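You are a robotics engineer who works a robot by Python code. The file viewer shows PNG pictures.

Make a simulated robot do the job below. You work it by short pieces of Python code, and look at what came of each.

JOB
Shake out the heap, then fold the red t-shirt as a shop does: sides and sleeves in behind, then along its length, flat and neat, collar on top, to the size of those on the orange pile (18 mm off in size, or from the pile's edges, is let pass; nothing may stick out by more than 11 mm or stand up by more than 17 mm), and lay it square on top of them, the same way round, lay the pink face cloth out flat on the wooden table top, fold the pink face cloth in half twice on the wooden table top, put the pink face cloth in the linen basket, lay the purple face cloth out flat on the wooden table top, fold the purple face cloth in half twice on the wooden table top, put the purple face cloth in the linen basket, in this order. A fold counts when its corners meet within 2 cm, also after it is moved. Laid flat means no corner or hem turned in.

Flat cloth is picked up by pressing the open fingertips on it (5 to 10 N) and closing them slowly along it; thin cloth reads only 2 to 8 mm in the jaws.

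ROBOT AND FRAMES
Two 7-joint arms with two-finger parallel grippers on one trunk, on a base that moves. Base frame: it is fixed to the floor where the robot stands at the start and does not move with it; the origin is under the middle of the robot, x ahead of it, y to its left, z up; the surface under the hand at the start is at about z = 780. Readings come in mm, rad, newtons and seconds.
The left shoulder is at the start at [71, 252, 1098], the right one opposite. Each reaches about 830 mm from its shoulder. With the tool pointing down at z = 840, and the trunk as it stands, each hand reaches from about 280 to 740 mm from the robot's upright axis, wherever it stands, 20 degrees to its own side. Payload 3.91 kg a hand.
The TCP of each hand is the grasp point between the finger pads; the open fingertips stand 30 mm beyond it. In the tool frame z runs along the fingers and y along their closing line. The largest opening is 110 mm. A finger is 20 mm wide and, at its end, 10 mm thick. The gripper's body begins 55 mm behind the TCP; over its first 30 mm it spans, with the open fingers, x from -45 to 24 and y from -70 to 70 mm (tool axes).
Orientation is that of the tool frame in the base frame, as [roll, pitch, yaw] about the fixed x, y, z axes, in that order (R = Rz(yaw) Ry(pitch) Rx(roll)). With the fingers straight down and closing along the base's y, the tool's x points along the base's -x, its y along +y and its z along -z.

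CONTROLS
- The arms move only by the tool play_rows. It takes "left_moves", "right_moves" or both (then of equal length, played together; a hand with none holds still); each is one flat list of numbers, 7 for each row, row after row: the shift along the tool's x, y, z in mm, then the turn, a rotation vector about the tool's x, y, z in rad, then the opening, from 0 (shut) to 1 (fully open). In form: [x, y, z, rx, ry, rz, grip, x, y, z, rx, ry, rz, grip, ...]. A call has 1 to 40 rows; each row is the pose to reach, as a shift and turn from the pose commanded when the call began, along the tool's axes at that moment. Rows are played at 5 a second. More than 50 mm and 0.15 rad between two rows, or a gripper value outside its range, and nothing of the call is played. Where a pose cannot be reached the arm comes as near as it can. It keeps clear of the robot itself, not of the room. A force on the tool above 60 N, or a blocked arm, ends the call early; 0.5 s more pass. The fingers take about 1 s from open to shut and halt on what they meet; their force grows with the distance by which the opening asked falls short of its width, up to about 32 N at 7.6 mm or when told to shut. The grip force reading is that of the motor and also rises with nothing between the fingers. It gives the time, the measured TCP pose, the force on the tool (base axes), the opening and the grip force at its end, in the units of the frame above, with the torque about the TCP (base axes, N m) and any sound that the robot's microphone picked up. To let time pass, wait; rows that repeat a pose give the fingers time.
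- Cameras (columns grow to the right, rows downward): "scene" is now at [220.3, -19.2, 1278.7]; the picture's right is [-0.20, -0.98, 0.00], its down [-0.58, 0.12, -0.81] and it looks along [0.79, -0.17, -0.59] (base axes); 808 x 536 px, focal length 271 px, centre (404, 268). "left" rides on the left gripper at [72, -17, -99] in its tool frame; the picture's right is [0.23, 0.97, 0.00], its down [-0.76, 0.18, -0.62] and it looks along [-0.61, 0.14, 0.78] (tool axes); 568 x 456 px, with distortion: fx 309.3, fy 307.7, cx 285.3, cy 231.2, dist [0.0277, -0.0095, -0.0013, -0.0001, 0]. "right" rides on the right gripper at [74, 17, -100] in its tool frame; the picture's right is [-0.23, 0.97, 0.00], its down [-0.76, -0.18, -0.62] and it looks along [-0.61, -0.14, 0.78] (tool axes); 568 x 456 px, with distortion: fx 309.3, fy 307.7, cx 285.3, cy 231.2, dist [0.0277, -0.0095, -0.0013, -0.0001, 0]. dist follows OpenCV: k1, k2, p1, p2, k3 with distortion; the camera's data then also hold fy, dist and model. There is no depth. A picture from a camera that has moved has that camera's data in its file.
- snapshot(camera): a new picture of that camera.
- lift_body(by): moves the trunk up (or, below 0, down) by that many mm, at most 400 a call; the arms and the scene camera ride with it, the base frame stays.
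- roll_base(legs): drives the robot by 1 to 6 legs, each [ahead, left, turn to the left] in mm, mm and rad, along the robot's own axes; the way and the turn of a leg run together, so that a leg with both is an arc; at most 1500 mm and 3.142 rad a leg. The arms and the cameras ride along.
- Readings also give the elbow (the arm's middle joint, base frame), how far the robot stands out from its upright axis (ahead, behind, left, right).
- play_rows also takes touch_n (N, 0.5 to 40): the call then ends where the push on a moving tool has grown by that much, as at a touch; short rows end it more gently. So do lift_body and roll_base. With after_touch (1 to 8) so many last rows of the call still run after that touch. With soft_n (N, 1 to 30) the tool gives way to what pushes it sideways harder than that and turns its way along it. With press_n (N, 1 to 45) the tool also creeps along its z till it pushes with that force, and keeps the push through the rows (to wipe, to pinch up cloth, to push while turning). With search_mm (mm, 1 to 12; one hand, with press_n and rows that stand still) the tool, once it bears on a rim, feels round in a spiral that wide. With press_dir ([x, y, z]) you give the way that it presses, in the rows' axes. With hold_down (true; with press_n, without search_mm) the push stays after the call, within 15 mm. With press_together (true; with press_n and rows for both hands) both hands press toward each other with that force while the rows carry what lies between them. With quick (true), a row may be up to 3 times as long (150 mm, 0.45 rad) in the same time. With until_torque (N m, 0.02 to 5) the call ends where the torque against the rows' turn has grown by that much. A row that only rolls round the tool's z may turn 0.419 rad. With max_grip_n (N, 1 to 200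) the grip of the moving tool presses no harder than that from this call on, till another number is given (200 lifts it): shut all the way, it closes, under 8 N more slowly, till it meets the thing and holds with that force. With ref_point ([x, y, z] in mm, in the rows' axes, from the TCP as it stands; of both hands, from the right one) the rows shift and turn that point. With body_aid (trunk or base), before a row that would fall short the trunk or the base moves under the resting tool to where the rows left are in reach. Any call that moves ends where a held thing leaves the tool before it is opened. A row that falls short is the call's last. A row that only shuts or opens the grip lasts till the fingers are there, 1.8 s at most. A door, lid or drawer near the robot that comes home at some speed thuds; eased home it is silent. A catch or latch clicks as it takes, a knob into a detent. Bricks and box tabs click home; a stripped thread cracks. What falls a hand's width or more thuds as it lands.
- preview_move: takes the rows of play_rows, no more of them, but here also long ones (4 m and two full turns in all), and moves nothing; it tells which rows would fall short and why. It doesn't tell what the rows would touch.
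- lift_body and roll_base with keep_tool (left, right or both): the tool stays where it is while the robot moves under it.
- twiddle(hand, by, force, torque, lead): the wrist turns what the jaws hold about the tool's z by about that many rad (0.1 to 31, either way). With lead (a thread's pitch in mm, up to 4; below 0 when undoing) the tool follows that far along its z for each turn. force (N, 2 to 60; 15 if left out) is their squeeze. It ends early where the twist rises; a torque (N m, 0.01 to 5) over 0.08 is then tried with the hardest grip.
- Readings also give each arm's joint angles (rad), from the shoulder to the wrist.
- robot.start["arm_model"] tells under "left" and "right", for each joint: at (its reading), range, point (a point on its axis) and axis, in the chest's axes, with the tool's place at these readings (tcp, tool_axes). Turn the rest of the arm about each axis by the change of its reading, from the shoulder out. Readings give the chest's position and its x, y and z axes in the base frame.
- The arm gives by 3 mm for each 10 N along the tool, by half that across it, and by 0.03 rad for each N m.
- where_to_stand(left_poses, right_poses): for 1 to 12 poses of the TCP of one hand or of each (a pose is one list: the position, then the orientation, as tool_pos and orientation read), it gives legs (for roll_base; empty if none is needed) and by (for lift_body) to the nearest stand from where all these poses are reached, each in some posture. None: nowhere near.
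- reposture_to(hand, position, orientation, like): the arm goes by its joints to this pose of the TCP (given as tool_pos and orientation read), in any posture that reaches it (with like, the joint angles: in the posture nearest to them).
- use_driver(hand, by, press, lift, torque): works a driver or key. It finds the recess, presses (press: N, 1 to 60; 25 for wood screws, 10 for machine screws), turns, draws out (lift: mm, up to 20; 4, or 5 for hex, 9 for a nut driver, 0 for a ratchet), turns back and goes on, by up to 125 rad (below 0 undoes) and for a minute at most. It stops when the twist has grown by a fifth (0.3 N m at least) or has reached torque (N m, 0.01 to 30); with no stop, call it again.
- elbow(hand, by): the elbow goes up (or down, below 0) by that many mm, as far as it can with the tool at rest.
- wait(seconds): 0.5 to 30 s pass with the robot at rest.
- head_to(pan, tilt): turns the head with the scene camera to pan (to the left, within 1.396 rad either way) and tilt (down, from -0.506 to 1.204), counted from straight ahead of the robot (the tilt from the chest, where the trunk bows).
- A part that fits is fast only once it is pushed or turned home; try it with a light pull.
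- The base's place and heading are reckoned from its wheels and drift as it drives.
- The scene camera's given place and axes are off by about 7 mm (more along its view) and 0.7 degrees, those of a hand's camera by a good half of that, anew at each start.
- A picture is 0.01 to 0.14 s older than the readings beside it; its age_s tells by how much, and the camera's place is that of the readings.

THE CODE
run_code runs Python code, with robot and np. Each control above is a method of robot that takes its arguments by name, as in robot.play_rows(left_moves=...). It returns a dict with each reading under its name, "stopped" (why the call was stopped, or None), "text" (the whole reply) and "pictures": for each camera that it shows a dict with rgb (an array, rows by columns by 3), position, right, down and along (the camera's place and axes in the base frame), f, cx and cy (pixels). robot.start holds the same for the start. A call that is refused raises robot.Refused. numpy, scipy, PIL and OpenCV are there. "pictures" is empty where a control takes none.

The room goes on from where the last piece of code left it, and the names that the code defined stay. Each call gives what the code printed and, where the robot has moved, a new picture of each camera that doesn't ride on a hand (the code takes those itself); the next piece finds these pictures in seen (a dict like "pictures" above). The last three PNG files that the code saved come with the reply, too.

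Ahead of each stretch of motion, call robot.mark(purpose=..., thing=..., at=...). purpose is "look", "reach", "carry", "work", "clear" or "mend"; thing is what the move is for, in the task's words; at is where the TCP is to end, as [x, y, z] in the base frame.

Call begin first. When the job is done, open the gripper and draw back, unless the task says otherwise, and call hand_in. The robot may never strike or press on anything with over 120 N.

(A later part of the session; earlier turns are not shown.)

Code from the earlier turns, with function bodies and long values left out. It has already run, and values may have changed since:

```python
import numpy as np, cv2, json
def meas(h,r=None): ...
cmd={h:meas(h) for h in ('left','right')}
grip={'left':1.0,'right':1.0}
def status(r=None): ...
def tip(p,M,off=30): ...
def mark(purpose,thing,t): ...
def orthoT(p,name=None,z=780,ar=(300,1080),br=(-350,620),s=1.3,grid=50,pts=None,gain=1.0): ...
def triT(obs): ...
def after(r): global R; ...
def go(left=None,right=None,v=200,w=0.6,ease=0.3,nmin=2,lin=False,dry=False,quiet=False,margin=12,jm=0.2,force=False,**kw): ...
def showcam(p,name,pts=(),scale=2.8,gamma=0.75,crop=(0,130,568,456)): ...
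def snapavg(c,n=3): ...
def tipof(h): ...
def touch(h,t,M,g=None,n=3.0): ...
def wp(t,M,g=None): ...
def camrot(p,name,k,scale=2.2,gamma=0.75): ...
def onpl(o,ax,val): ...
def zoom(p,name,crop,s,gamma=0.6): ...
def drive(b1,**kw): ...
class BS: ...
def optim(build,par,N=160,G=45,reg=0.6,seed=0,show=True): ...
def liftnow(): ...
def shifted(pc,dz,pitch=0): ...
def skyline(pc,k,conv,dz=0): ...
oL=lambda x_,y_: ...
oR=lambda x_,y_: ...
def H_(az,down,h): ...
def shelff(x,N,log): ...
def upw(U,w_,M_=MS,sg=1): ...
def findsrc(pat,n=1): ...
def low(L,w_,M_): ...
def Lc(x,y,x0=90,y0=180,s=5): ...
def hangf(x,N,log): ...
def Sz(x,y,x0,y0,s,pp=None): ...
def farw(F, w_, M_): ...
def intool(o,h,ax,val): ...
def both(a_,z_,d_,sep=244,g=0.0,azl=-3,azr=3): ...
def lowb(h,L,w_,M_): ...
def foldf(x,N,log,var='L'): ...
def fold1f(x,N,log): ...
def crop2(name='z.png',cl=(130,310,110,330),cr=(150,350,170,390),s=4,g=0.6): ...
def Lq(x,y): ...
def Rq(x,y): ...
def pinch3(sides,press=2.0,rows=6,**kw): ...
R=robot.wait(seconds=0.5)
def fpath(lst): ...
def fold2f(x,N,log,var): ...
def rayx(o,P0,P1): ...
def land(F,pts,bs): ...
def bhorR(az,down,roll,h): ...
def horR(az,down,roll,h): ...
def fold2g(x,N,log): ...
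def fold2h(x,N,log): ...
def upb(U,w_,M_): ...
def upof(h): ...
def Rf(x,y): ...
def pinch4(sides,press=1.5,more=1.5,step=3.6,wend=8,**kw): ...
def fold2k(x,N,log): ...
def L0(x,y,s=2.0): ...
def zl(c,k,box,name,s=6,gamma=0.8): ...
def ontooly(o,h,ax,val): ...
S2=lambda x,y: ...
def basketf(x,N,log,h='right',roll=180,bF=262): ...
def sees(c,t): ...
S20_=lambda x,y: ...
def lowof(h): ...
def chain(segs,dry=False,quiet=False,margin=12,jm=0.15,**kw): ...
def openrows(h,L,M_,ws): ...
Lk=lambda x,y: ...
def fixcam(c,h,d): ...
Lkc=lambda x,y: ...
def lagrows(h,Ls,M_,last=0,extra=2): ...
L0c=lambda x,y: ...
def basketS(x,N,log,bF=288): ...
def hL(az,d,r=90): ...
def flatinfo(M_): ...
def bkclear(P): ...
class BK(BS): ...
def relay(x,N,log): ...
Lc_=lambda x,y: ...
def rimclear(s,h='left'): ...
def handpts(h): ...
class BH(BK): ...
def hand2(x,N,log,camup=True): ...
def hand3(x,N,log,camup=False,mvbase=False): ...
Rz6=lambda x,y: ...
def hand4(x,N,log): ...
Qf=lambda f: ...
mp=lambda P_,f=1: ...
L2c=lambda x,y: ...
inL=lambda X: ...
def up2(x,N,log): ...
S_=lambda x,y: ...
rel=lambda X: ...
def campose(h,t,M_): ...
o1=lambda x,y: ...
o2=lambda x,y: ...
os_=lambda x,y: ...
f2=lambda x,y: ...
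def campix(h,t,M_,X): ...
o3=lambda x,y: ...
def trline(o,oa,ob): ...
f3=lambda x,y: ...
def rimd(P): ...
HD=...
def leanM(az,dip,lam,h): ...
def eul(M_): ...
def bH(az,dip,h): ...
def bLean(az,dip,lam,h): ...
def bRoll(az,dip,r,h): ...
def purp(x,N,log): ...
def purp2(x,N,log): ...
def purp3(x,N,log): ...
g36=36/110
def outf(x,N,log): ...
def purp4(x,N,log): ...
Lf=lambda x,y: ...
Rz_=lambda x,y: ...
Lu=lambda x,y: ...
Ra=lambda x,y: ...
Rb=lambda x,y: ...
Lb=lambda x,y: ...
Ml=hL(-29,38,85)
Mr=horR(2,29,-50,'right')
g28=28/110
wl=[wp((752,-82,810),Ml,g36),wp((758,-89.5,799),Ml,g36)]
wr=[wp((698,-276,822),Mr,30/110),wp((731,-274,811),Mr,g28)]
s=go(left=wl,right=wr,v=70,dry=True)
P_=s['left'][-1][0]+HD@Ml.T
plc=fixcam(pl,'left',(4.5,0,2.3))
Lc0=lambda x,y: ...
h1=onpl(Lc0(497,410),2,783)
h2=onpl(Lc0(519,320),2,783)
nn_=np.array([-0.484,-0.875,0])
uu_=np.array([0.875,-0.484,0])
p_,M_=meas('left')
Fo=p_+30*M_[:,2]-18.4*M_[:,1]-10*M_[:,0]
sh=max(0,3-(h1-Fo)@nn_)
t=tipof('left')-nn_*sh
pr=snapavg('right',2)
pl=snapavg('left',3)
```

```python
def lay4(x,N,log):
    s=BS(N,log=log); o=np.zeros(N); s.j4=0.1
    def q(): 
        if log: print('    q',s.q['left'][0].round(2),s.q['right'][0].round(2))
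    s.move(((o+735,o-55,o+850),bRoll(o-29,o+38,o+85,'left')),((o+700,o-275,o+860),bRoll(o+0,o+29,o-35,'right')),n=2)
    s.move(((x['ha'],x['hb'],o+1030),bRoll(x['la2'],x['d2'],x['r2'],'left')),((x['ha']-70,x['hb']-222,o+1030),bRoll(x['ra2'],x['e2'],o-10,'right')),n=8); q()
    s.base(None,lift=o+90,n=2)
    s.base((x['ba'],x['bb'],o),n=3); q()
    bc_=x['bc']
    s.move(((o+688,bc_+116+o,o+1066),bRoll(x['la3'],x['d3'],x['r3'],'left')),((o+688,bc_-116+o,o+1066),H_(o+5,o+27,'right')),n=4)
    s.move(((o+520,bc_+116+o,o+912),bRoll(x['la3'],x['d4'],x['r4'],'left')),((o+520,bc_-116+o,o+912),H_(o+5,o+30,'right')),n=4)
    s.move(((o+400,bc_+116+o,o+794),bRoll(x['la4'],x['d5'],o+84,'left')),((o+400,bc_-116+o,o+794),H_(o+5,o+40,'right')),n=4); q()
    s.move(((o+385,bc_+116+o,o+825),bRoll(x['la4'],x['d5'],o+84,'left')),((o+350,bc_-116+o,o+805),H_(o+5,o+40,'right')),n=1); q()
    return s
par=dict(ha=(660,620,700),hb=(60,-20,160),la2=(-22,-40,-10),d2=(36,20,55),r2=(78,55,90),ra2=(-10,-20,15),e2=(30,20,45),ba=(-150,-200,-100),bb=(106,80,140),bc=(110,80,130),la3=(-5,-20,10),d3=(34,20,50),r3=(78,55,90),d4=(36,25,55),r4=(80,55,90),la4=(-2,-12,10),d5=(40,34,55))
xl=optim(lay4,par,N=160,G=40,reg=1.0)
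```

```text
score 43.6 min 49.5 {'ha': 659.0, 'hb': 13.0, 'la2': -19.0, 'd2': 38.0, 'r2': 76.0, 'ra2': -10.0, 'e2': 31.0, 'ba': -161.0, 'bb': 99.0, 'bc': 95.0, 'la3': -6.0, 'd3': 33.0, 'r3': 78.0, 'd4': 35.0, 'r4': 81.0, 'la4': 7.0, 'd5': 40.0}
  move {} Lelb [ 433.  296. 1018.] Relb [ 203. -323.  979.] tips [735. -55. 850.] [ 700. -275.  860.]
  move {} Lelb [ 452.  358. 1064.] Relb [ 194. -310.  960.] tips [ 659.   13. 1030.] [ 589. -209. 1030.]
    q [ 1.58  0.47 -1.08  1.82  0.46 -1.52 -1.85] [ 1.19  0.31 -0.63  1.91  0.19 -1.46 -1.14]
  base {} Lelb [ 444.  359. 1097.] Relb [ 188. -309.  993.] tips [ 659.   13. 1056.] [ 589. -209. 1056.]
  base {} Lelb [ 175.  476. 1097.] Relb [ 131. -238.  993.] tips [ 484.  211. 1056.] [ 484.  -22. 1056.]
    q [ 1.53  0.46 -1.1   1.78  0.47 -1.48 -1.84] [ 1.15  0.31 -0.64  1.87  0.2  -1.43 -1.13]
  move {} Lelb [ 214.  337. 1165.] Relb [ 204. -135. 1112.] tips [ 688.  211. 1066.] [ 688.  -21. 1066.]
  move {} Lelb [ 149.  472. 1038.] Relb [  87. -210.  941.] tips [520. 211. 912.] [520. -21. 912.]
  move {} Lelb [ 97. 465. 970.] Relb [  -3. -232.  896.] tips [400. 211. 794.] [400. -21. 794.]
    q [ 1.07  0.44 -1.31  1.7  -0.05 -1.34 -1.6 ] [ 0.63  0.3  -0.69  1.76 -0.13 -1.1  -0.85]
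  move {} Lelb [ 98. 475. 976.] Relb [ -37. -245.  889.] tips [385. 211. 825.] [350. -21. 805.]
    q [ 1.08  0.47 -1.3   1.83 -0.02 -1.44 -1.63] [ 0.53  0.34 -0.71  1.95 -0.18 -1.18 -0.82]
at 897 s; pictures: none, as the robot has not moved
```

```python
wl=[wp((752,-62,820),hL(-29,38,85),0),wp((715,-30,890),hL(-26,38,82),0),wp((659,8,1030),hL(-19,38,78),0)]
wr=[wp((715,-276,835),horR(1,29,-42,'right'),0),wp((660,-252,900),horR(-3,30,-25,'right'),0),wp((590,-211,1030),horR(-10,31,-5,'right'),0)]
mark('carry','purple face cloth',tip((659,8,1030),hL(-19,38,78)))
go(left=wl,right=wr,v=150,w=0.6,ease=0.4,margin=10)
p=snapavg('scene',3); pr=snapavg('right',3); pl=snapavg('left',3)
zoom(p,'z.png',(280,200,560,480),4,0.7); camrot(pl,'l.png',0,2.0,0.75); showcam(pr,'r.png',crop=(0,0,568,456),scale=2)
```

```text
sim left ikerr 0.1 jm 0.48 j2 {'shelf': (68, 'cam'), 'table': (41, 'body')} q [ 1.59  0.44 -1.09  1.81  0.46 -1.52 -1.87] elb [ 456.  353. 1064.]
  sim right ikerr 0.2 jm 0.54 j6 {'curtain': (72, 'cam'), 'table': (28, 'body')} q [ 1.17  0.3  -0.59  1.92  0.18 -1.47 -1.09] elb [ 195. -302.  954.]
  arm-arm 119
left joints allow a turn about the tool's z of: [2.094, -3.316]|right joints allow a turn about the tool's z of: [1.745, -3.491]|stops so far: 6
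t 900.2 stopped None
  left [ 636.7   17.  1048.1] z [ 0.75 -0.26 -0.61] y [-0.2  -0.97  0.17] w 4.2 gf 32.1 F [-0.4 -2.2 -0.3] elb [ 455.  355. 1063.] q [ 1.59  0.45 -1.09  1.82  0.45 -1.52 -1.87]
  right [ 564.2 -207.3 1045.2] z [ 0.85 -0.14 -0.51] y [-0.52 -0.   -0.85] w 2.8 gf 31.8 F [ 0.7  0.2 -1. ] elb [ 193. -305.  954.] q [ 1.17  0.3  -0.59  1.92  0.19 -1.46 -1.09]
at 901 s; pictures: scene, z.png, l.png, r.png
```

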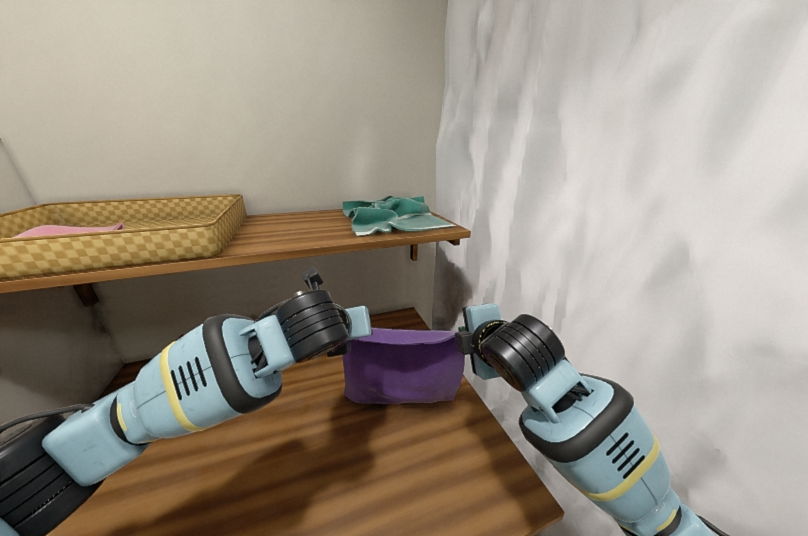

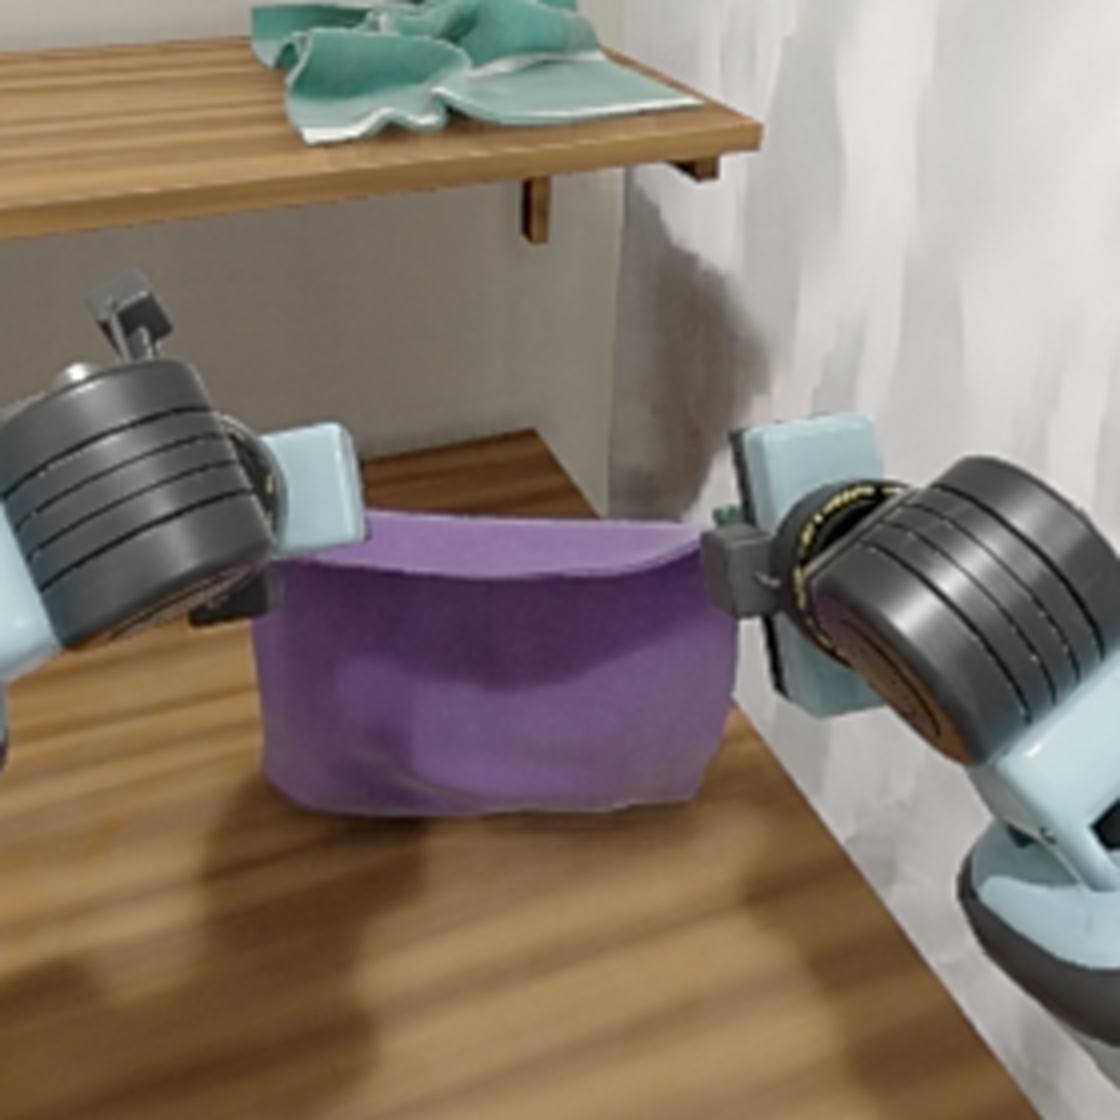

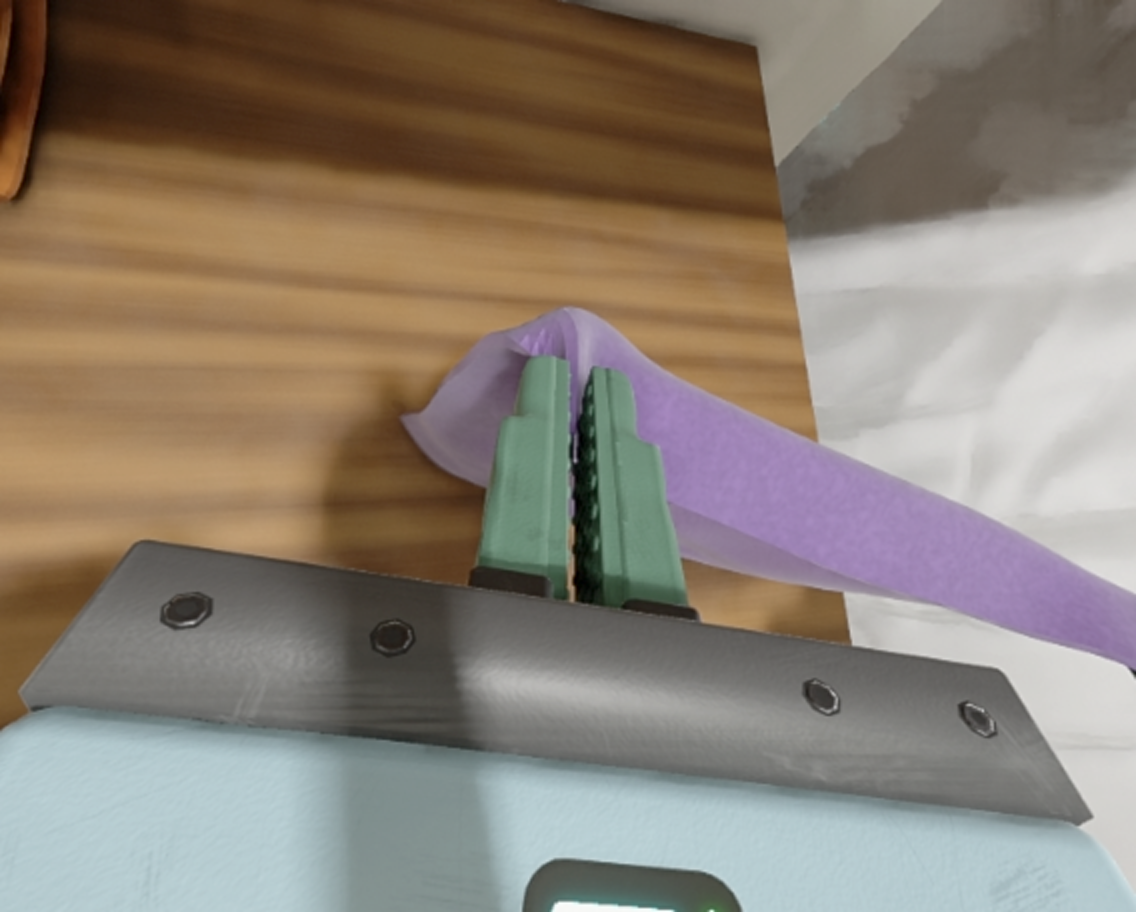

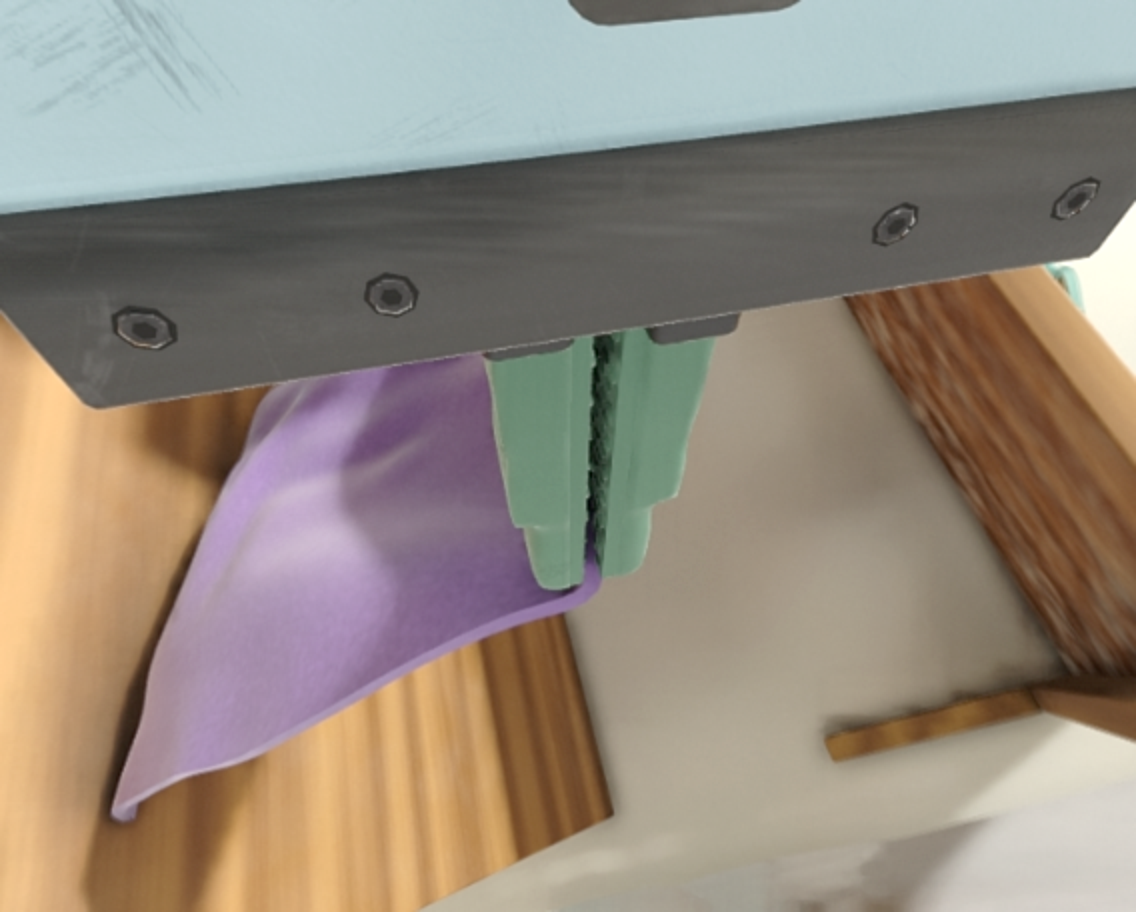

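```python
mark('carry','purple face cloth',(465,210,1075))
after(robot.lift_body(by=27))
st=BS(1,log=True); st.base((np.array([-160.]),np.array([95.]),np.array([0.])),n=3)
print(R['left_grip_width'],R['right_grip_width'])
```

```text
t 902.1 stopped None
  left [ 636.6   17.3 1073.4] z [ 0.75 -0.26 -0.61] y [-0.2  -0.97  0.17] w 4.2 gf 32.1 F [-0.4 -1.9  0.1] elb [ 448.  359. 1102.] q [ 1.55  0.45 -1.14  1.77  0.47 -1.47 -1.85]
  right [ 564.7 -207.1 1070.7] z [ 0.84 -0.15 -0.52] y [-0.52  0.   -0.85] w 2.8 gf 32.2 F [ 0.8 -0.1 -0.7] elb [ 186. -326. 1008.] q [ 1.18  0.38 -0.71  1.87  0.25 -1.4  -0.98]
base [ 10.59 100.37] -0.305 [660.0, 280.0, 440.0, 430.0] chest [  35.76   96.96 1207.1 ] [ 0.9  -0.28 -0.33] [-457.0, 57.0]
  base {} Lelb [ 178.  468. 1101.] Relb [ 134. -263. 1008.] tips [ 484.  199. 1053.] [ 485.  -33. 1054.]
4.2 2.8
at 902 s; pictures: scene
```

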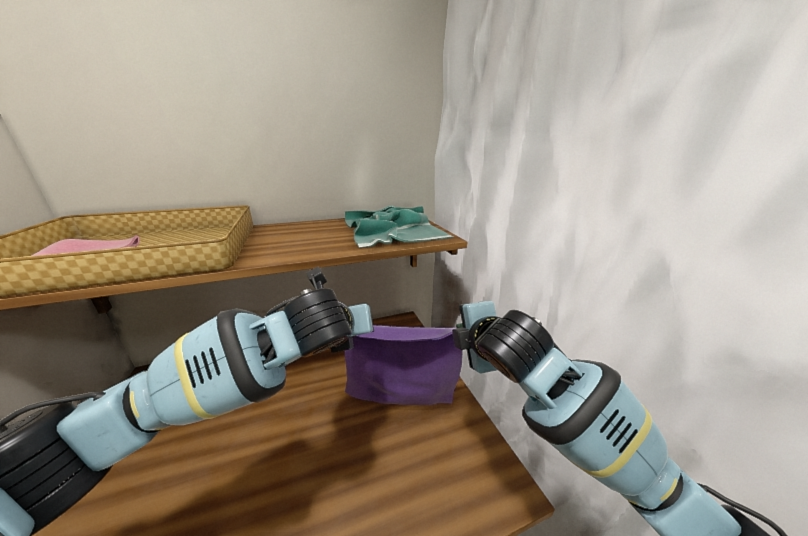

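```python
drive((-160,95,0))
after(robot.head_to(pan=0.0,tilt=0.55))
p=snapavg('scene',3); pr=snapavg('right',3); pl=snapavg('left',3)
orthoT(p,'o.png',z=780,ar=(250,1100),br=(-400,680),s=1.2,grid=50,gain=1.3); showcam(pr,'r.png',crop=(0,0,568,456),scale=2)
```

```text
t 906.7 stopped None
  left [ 464.6  206.3 1074.5] z [ 0.79 -0.01 -0.61] y [ 0.11 -0.98  0.17] w 4.2 gf 31.8 F [ 0.4 -2.1 -0.2] elb [ 179.  473. 1103.] q [ 1.55  0.45 -1.13  1.77  0.47 -1.48 -1.85]
  right [ 464.8  -28.4 1071.3] z [ 0.85  0.12 -0.52] y [-0.5  -0.16 -0.85] w 2.8 gf 32.4 F [ 0.6  0.6 -1.2] elb [ 140. -258. 1008.] q [ 1.18  0.38 -0.71  1.87  0.25 -1.41 -0.98]
base [-157.47   98.41] 0.006 [660.0, 280.0, 440.0, 430.0] chest [-132.14   98.54 1207.3 ] [ 0.94  0.01 -0.33] [-457.0, 57.0]
pose [-157.5   98.4    0.3]
t 907.9 stopped None
  left [ 463.7  206.4 1074.7] z [ 0.79 -0.02 -0.61] y [ 0.11 -0.98  0.17] w 4.2 gf 31.4 F [ 0.  -1.9 -0.5] elb [ 179.  473. 1103.] q [ 1.55  0.45 -1.13  1.77  0.47 -1.47 -1.85]
  right [ 463.9  -28.  1071.9] z [ 0.85  0.12 -0.52] y [-0.5  -0.16 -0.85] w 2.8 gf 32.7 F [ 0.9  0.3 -0.8] elb [ 140. -258. 1008.] q [ 1.18  0.38 -0.71  1.87  0.25 -1.41 -0.98]
base [-157.69   98.44] 0.006 [660.0, 280.0, 440.0, 430.0] chest [-133.16   98.72 1207.3 ] [ 0.94  0.01 -0.33] [-457.0, 57.0]
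at 909 s; pictures: scene, o.png, r.png
```

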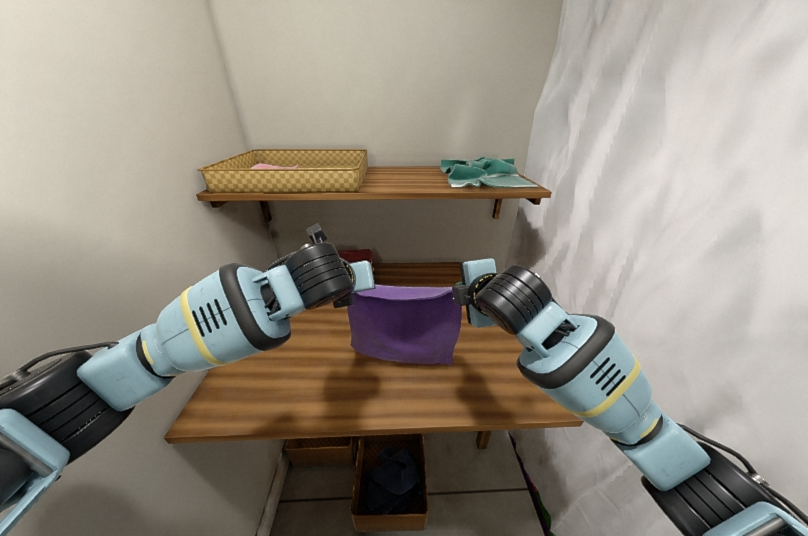

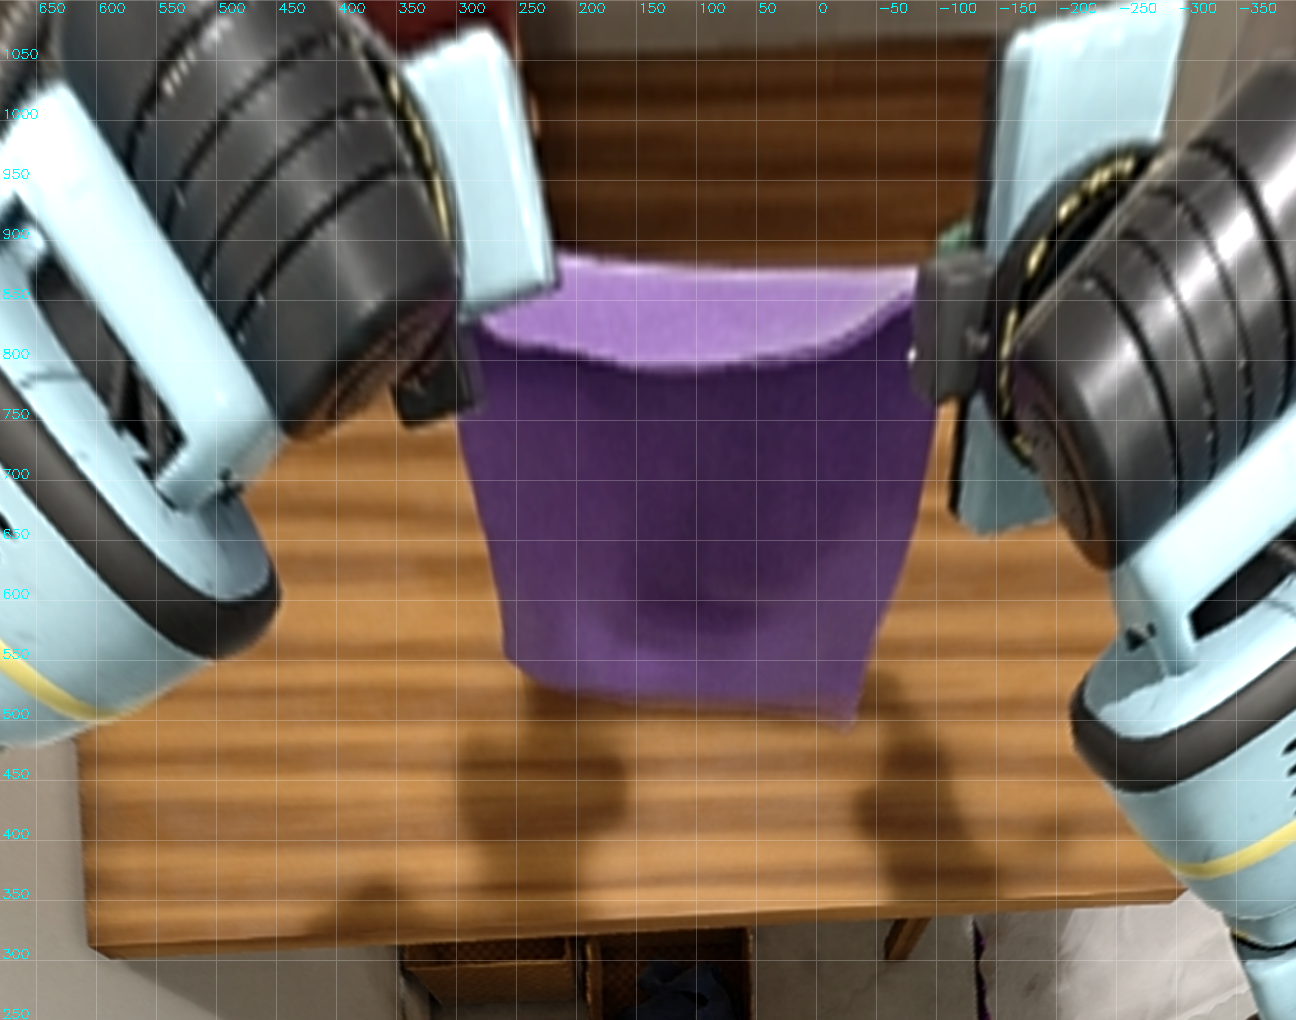

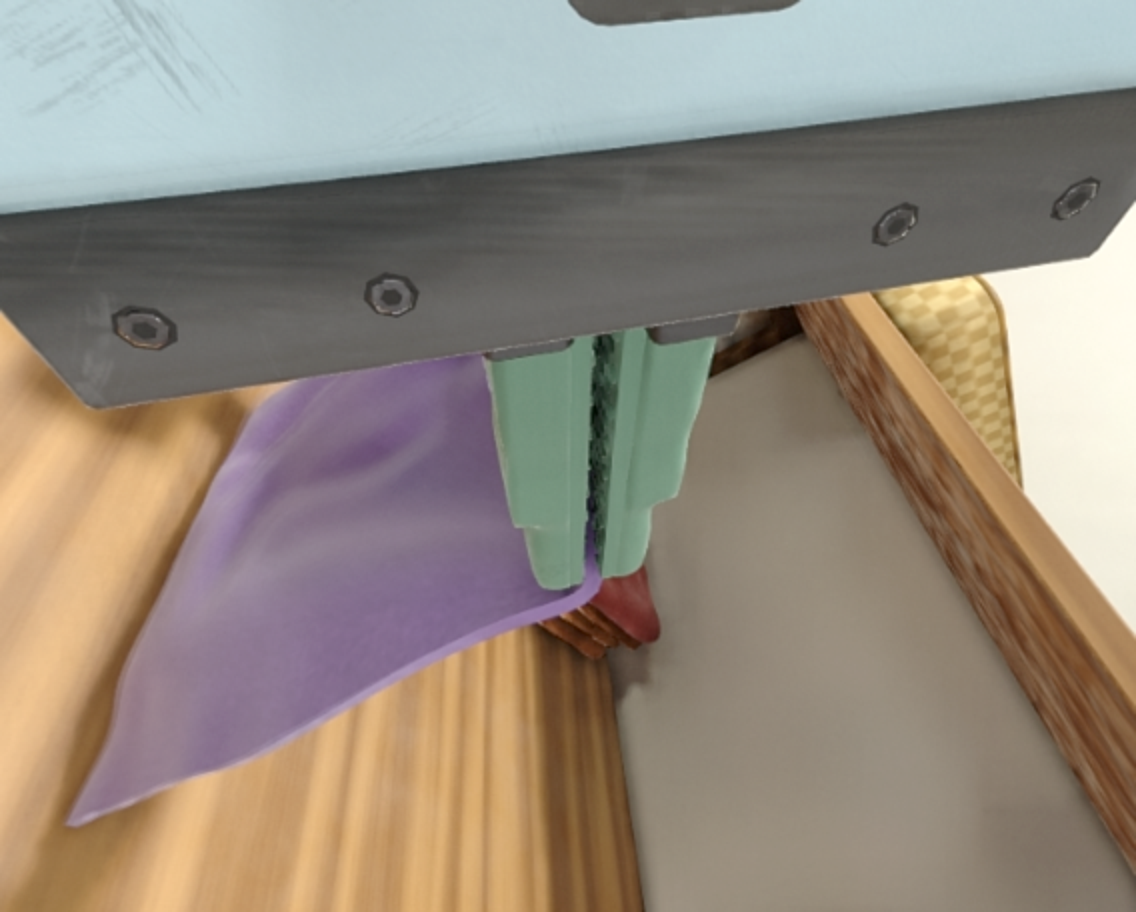

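```python
def both2(a_,z_,dl,dr,azl=0,azr=7,rl=80,bc_=95,sep=235,sk=5):
    return wp((a_-sk,bc_+sep/2,z_),hL(azl,dl,rl),0),wp((a_+sk,bc_-sep/2,z_),horR(azr,dr,-3,'right'),0)
Ws=[both2(630,1074,34,28,-4),both2(690,1062,33,27,-5),both2(660,1030,33,27,-4),both2(590,975,34,29,-2),both2(520,908,36,32,1),both2(450,843,38,38,4,rl=82),both2(407,808,40,40,6,rl=84)]
wl=[w_[0] for w_ in Ws]; wr=[w_[1] for w_ in Ws]
s=chain([dict(left=wl[:2],right=wr[:2],v=170,ease=0.45),dict(left=wl[2:],right=wr[2:],v=130,ease=0.35)],dry=True)
```

```text
sim left ikerr 0.1 jm 0.39 j4 {'wall': (52, 'elbow'), 'shelf': (72, 'cam'), 'table': (65, 'body')} q [ 1.11  0.46 -1.34  1.74 -0.01 -1.35 -1.6 ] elb [105. 473. 982.]
  sim right ikerr 0.1 jm 0.45 j2 {'shelf': (69, 'body'), 'table': (49, 'body')} q [ 0.73  0.4  -0.8   1.78 -0.04 -1.11 -0.81] elb [  28. -261.  917.]
  arm-arm 127
26 rows every row is in reach
at 911 s; pictures: scene
```

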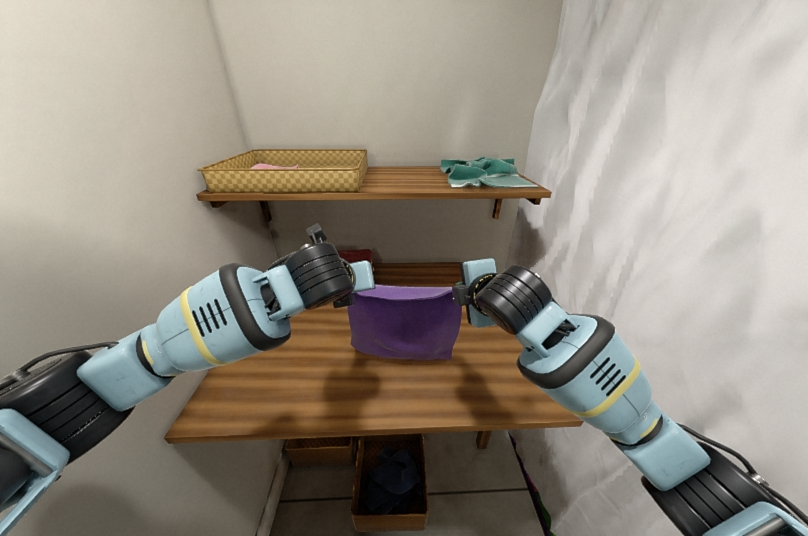

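```python
mark('work','purple face cloth',Ws[-1][0][0])
chain([dict(left=wl[:2],right=wr[:2],v=170,ease=0.45),dict(left=wl[2:],right=wr[2:],v=130,ease=0.35)],quiet=True); status()
p=snapavg('scene',4); pr=snapavg('right',3); pl=snapavg('left',3); plc=fixcam(pl,'left',(4.5,0,2.3))
orthoT(p,'o.png',z=783,ar=(280,760),br=(-150,350),s=2.4,grid=50,gain=1.3); showcam(pr,'r.png',crop=(0,0,568,456),scale=2); camrot(pl,'l.png',0,2.0,0.75)
```

```text
left joints allow a turn about the tool's z of: [2.443, -3.142]|right joints allow a turn about the tool's z of: [1.745, -3.665]|stops so far: 6
t 917.8 stopped None
  left [379.7 210.2 828.2] z [ 0.76  0.08 -0.64] y [ 0.17 -0.98  0.08] w 4.2 gf 32.1 F [ 0.2 -3.4 -0.1] elb [102. 473. 979.] q [ 1.09  0.46 -1.32  1.74 -0.02 -1.35 -1.62]
  right [389.  -25.7 827.9] z [ 0.76  0.1  -0.64] y [-0.63 -0.13 -0.77] w 2.8 gf 32.8 F [ 0.6  1.9 -0.7] elb [  28. -262.  918.] q [ 0.73  0.4  -0.8   1.78 -0.04 -1.1  -0.82]
at 918 s; pictures: scene, o.png, r.png, l.png
```

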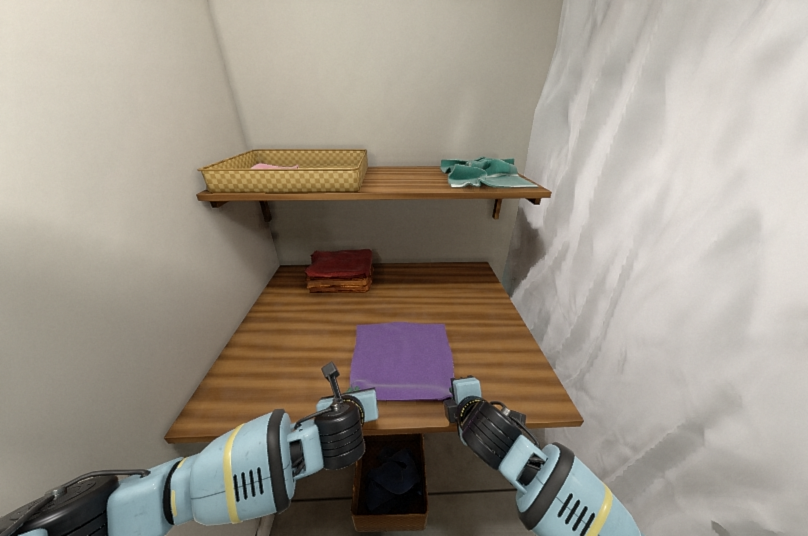

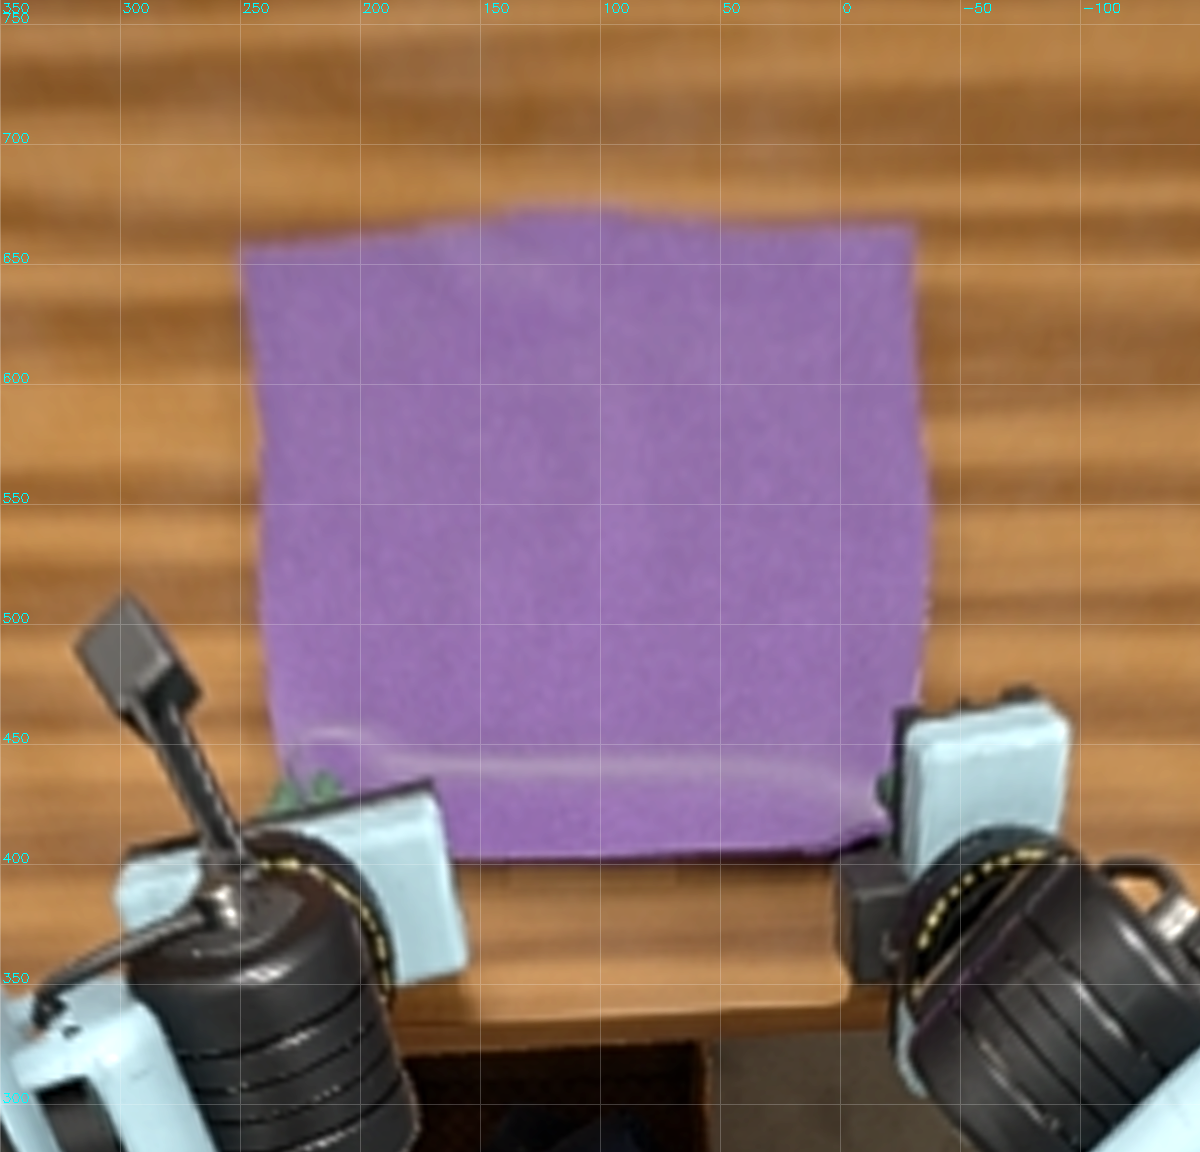

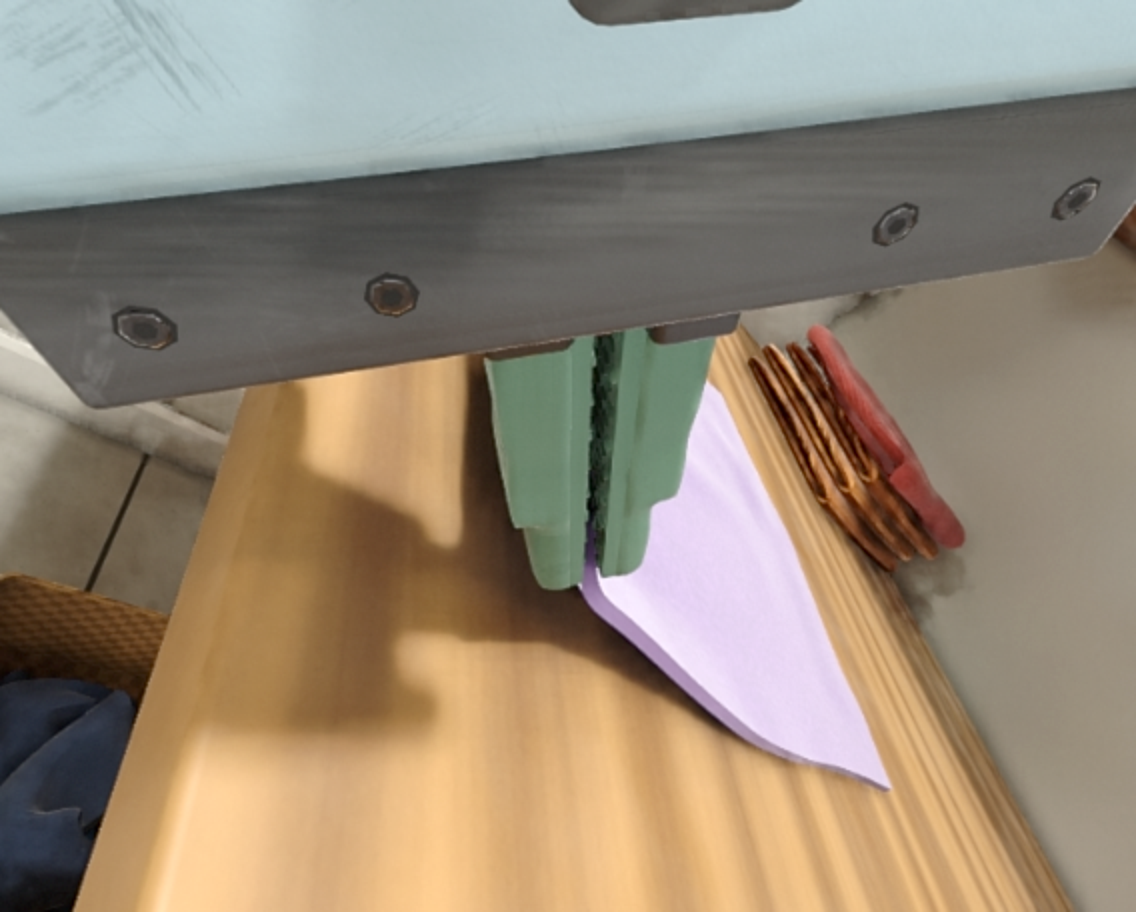

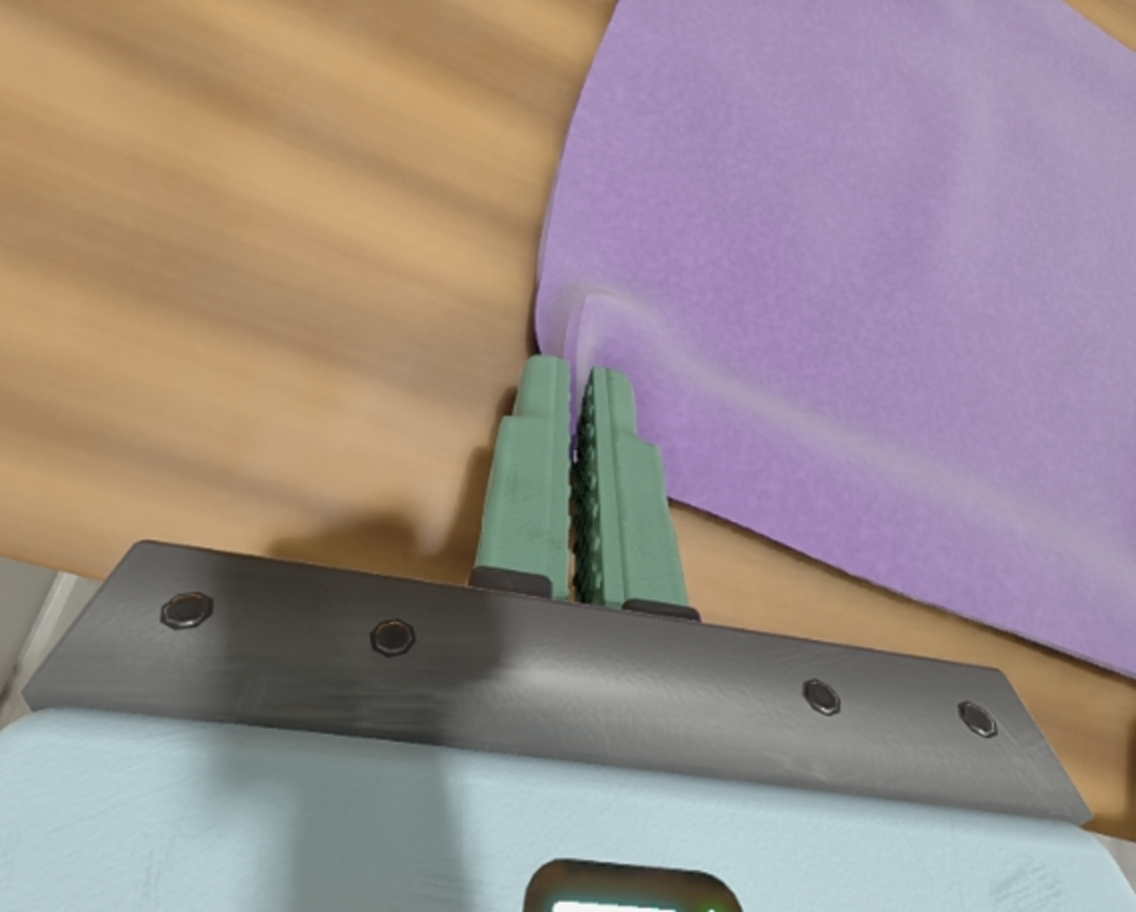

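```python
Ml=hL(4,40,86); Mr=horR(6,40,-2,'right')
Lf_=np.array([379,211.5,792.]); Rf_=np.array([388,-22,793.5])
mark('work','purple face cloth',tip(Lf_,Ml))
go(left=[wp((388,211.5,798),Ml,0),wp(Lf_,Ml,0)],right=[wp((398,-22,799),Mr,0),wp(Rf_,Mr,0)],v=45,quiet=True,margin=5); status()
mark('clear','purple face cloth',tip(Lf_+[-20,10,25],Ml))
ws=[12,20,28,32]
ol=[wp(Lf_-Ml[:,1]*(w_-4)/2*0.85,Ml,g_/110) for w_,g_ in zip(ws+[ws[-1]],[0]+ws)]
orr=openrows('right',lowof('right'),Mr,[10,16,22,24])
chain([dict(left=ol,right=orr,rows=True)],quiet=True,margin=5); status()
pr=snapavg('right',3); pl=snapavg('left',3); showcam(pr,'r.png',crop=(0,0,568,456),scale=2); camrot(pl,'l.png',0,2.0,0.75)
```

```text
left joints allow a turn about the tool's z of: [2.443, -3.142]|right joints allow a turn about the tool's z of: [1.571, -3.665]|stops so far: 6
t 919.3 stopped None
  left [356.4 209.8 812.1] z [ 0.76  0.06 -0.64] y [ 0.12 -0.99  0.05] w 4.2 gf 31.8 F [ 0.5 -2.7  0.5] elb [ 91. 480. 973.] q [ 1.06  0.48 -1.36  1.78 -0.06 -1.34 -1.62]
  right [365.4 -24.6 812.7] z [ 0.76  0.08 -0.64] y [-0.63 -0.1  -0.77] w 2.8 gf 31.7 F [ 0.6  1.  -0.7] elb [   8. -262.  908.] q [ 0.66  0.4  -0.8   1.82 -0.11 -1.11 -0.76]
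left joints allow a turn about the tool's z of: [2.443, -3.142]|right joints allow a turn about the tool's z of: [1.571, -3.665]|stops so far: 6
t 920.4 stopped None
  left [355.8 222.2 811.2] z [ 0.76  0.05 -0.64] y [ 0.12 -0.99  0.06] w 32.5 gf 0.2 F [-0.1 -2.2  0.2] elb [ 87. 492. 976.] q [ 1.06  0.52 -1.36  1.8  -0.06 -1.31 -1.62]
  right [371.3 -24.7 820.2] z [ 0.76  0.08 -0.64] y [-0.64 -0.1  -0.76] w 22.2 gf 0.0 F [ 0.4 -0.1 -0.9] elb [  14. -262.  911.] q [ 0.68  0.4  -0.8   1.82 -0.09 -1.12 -0.77]
at 920 s; pictures: scene, r.png, l.png
```

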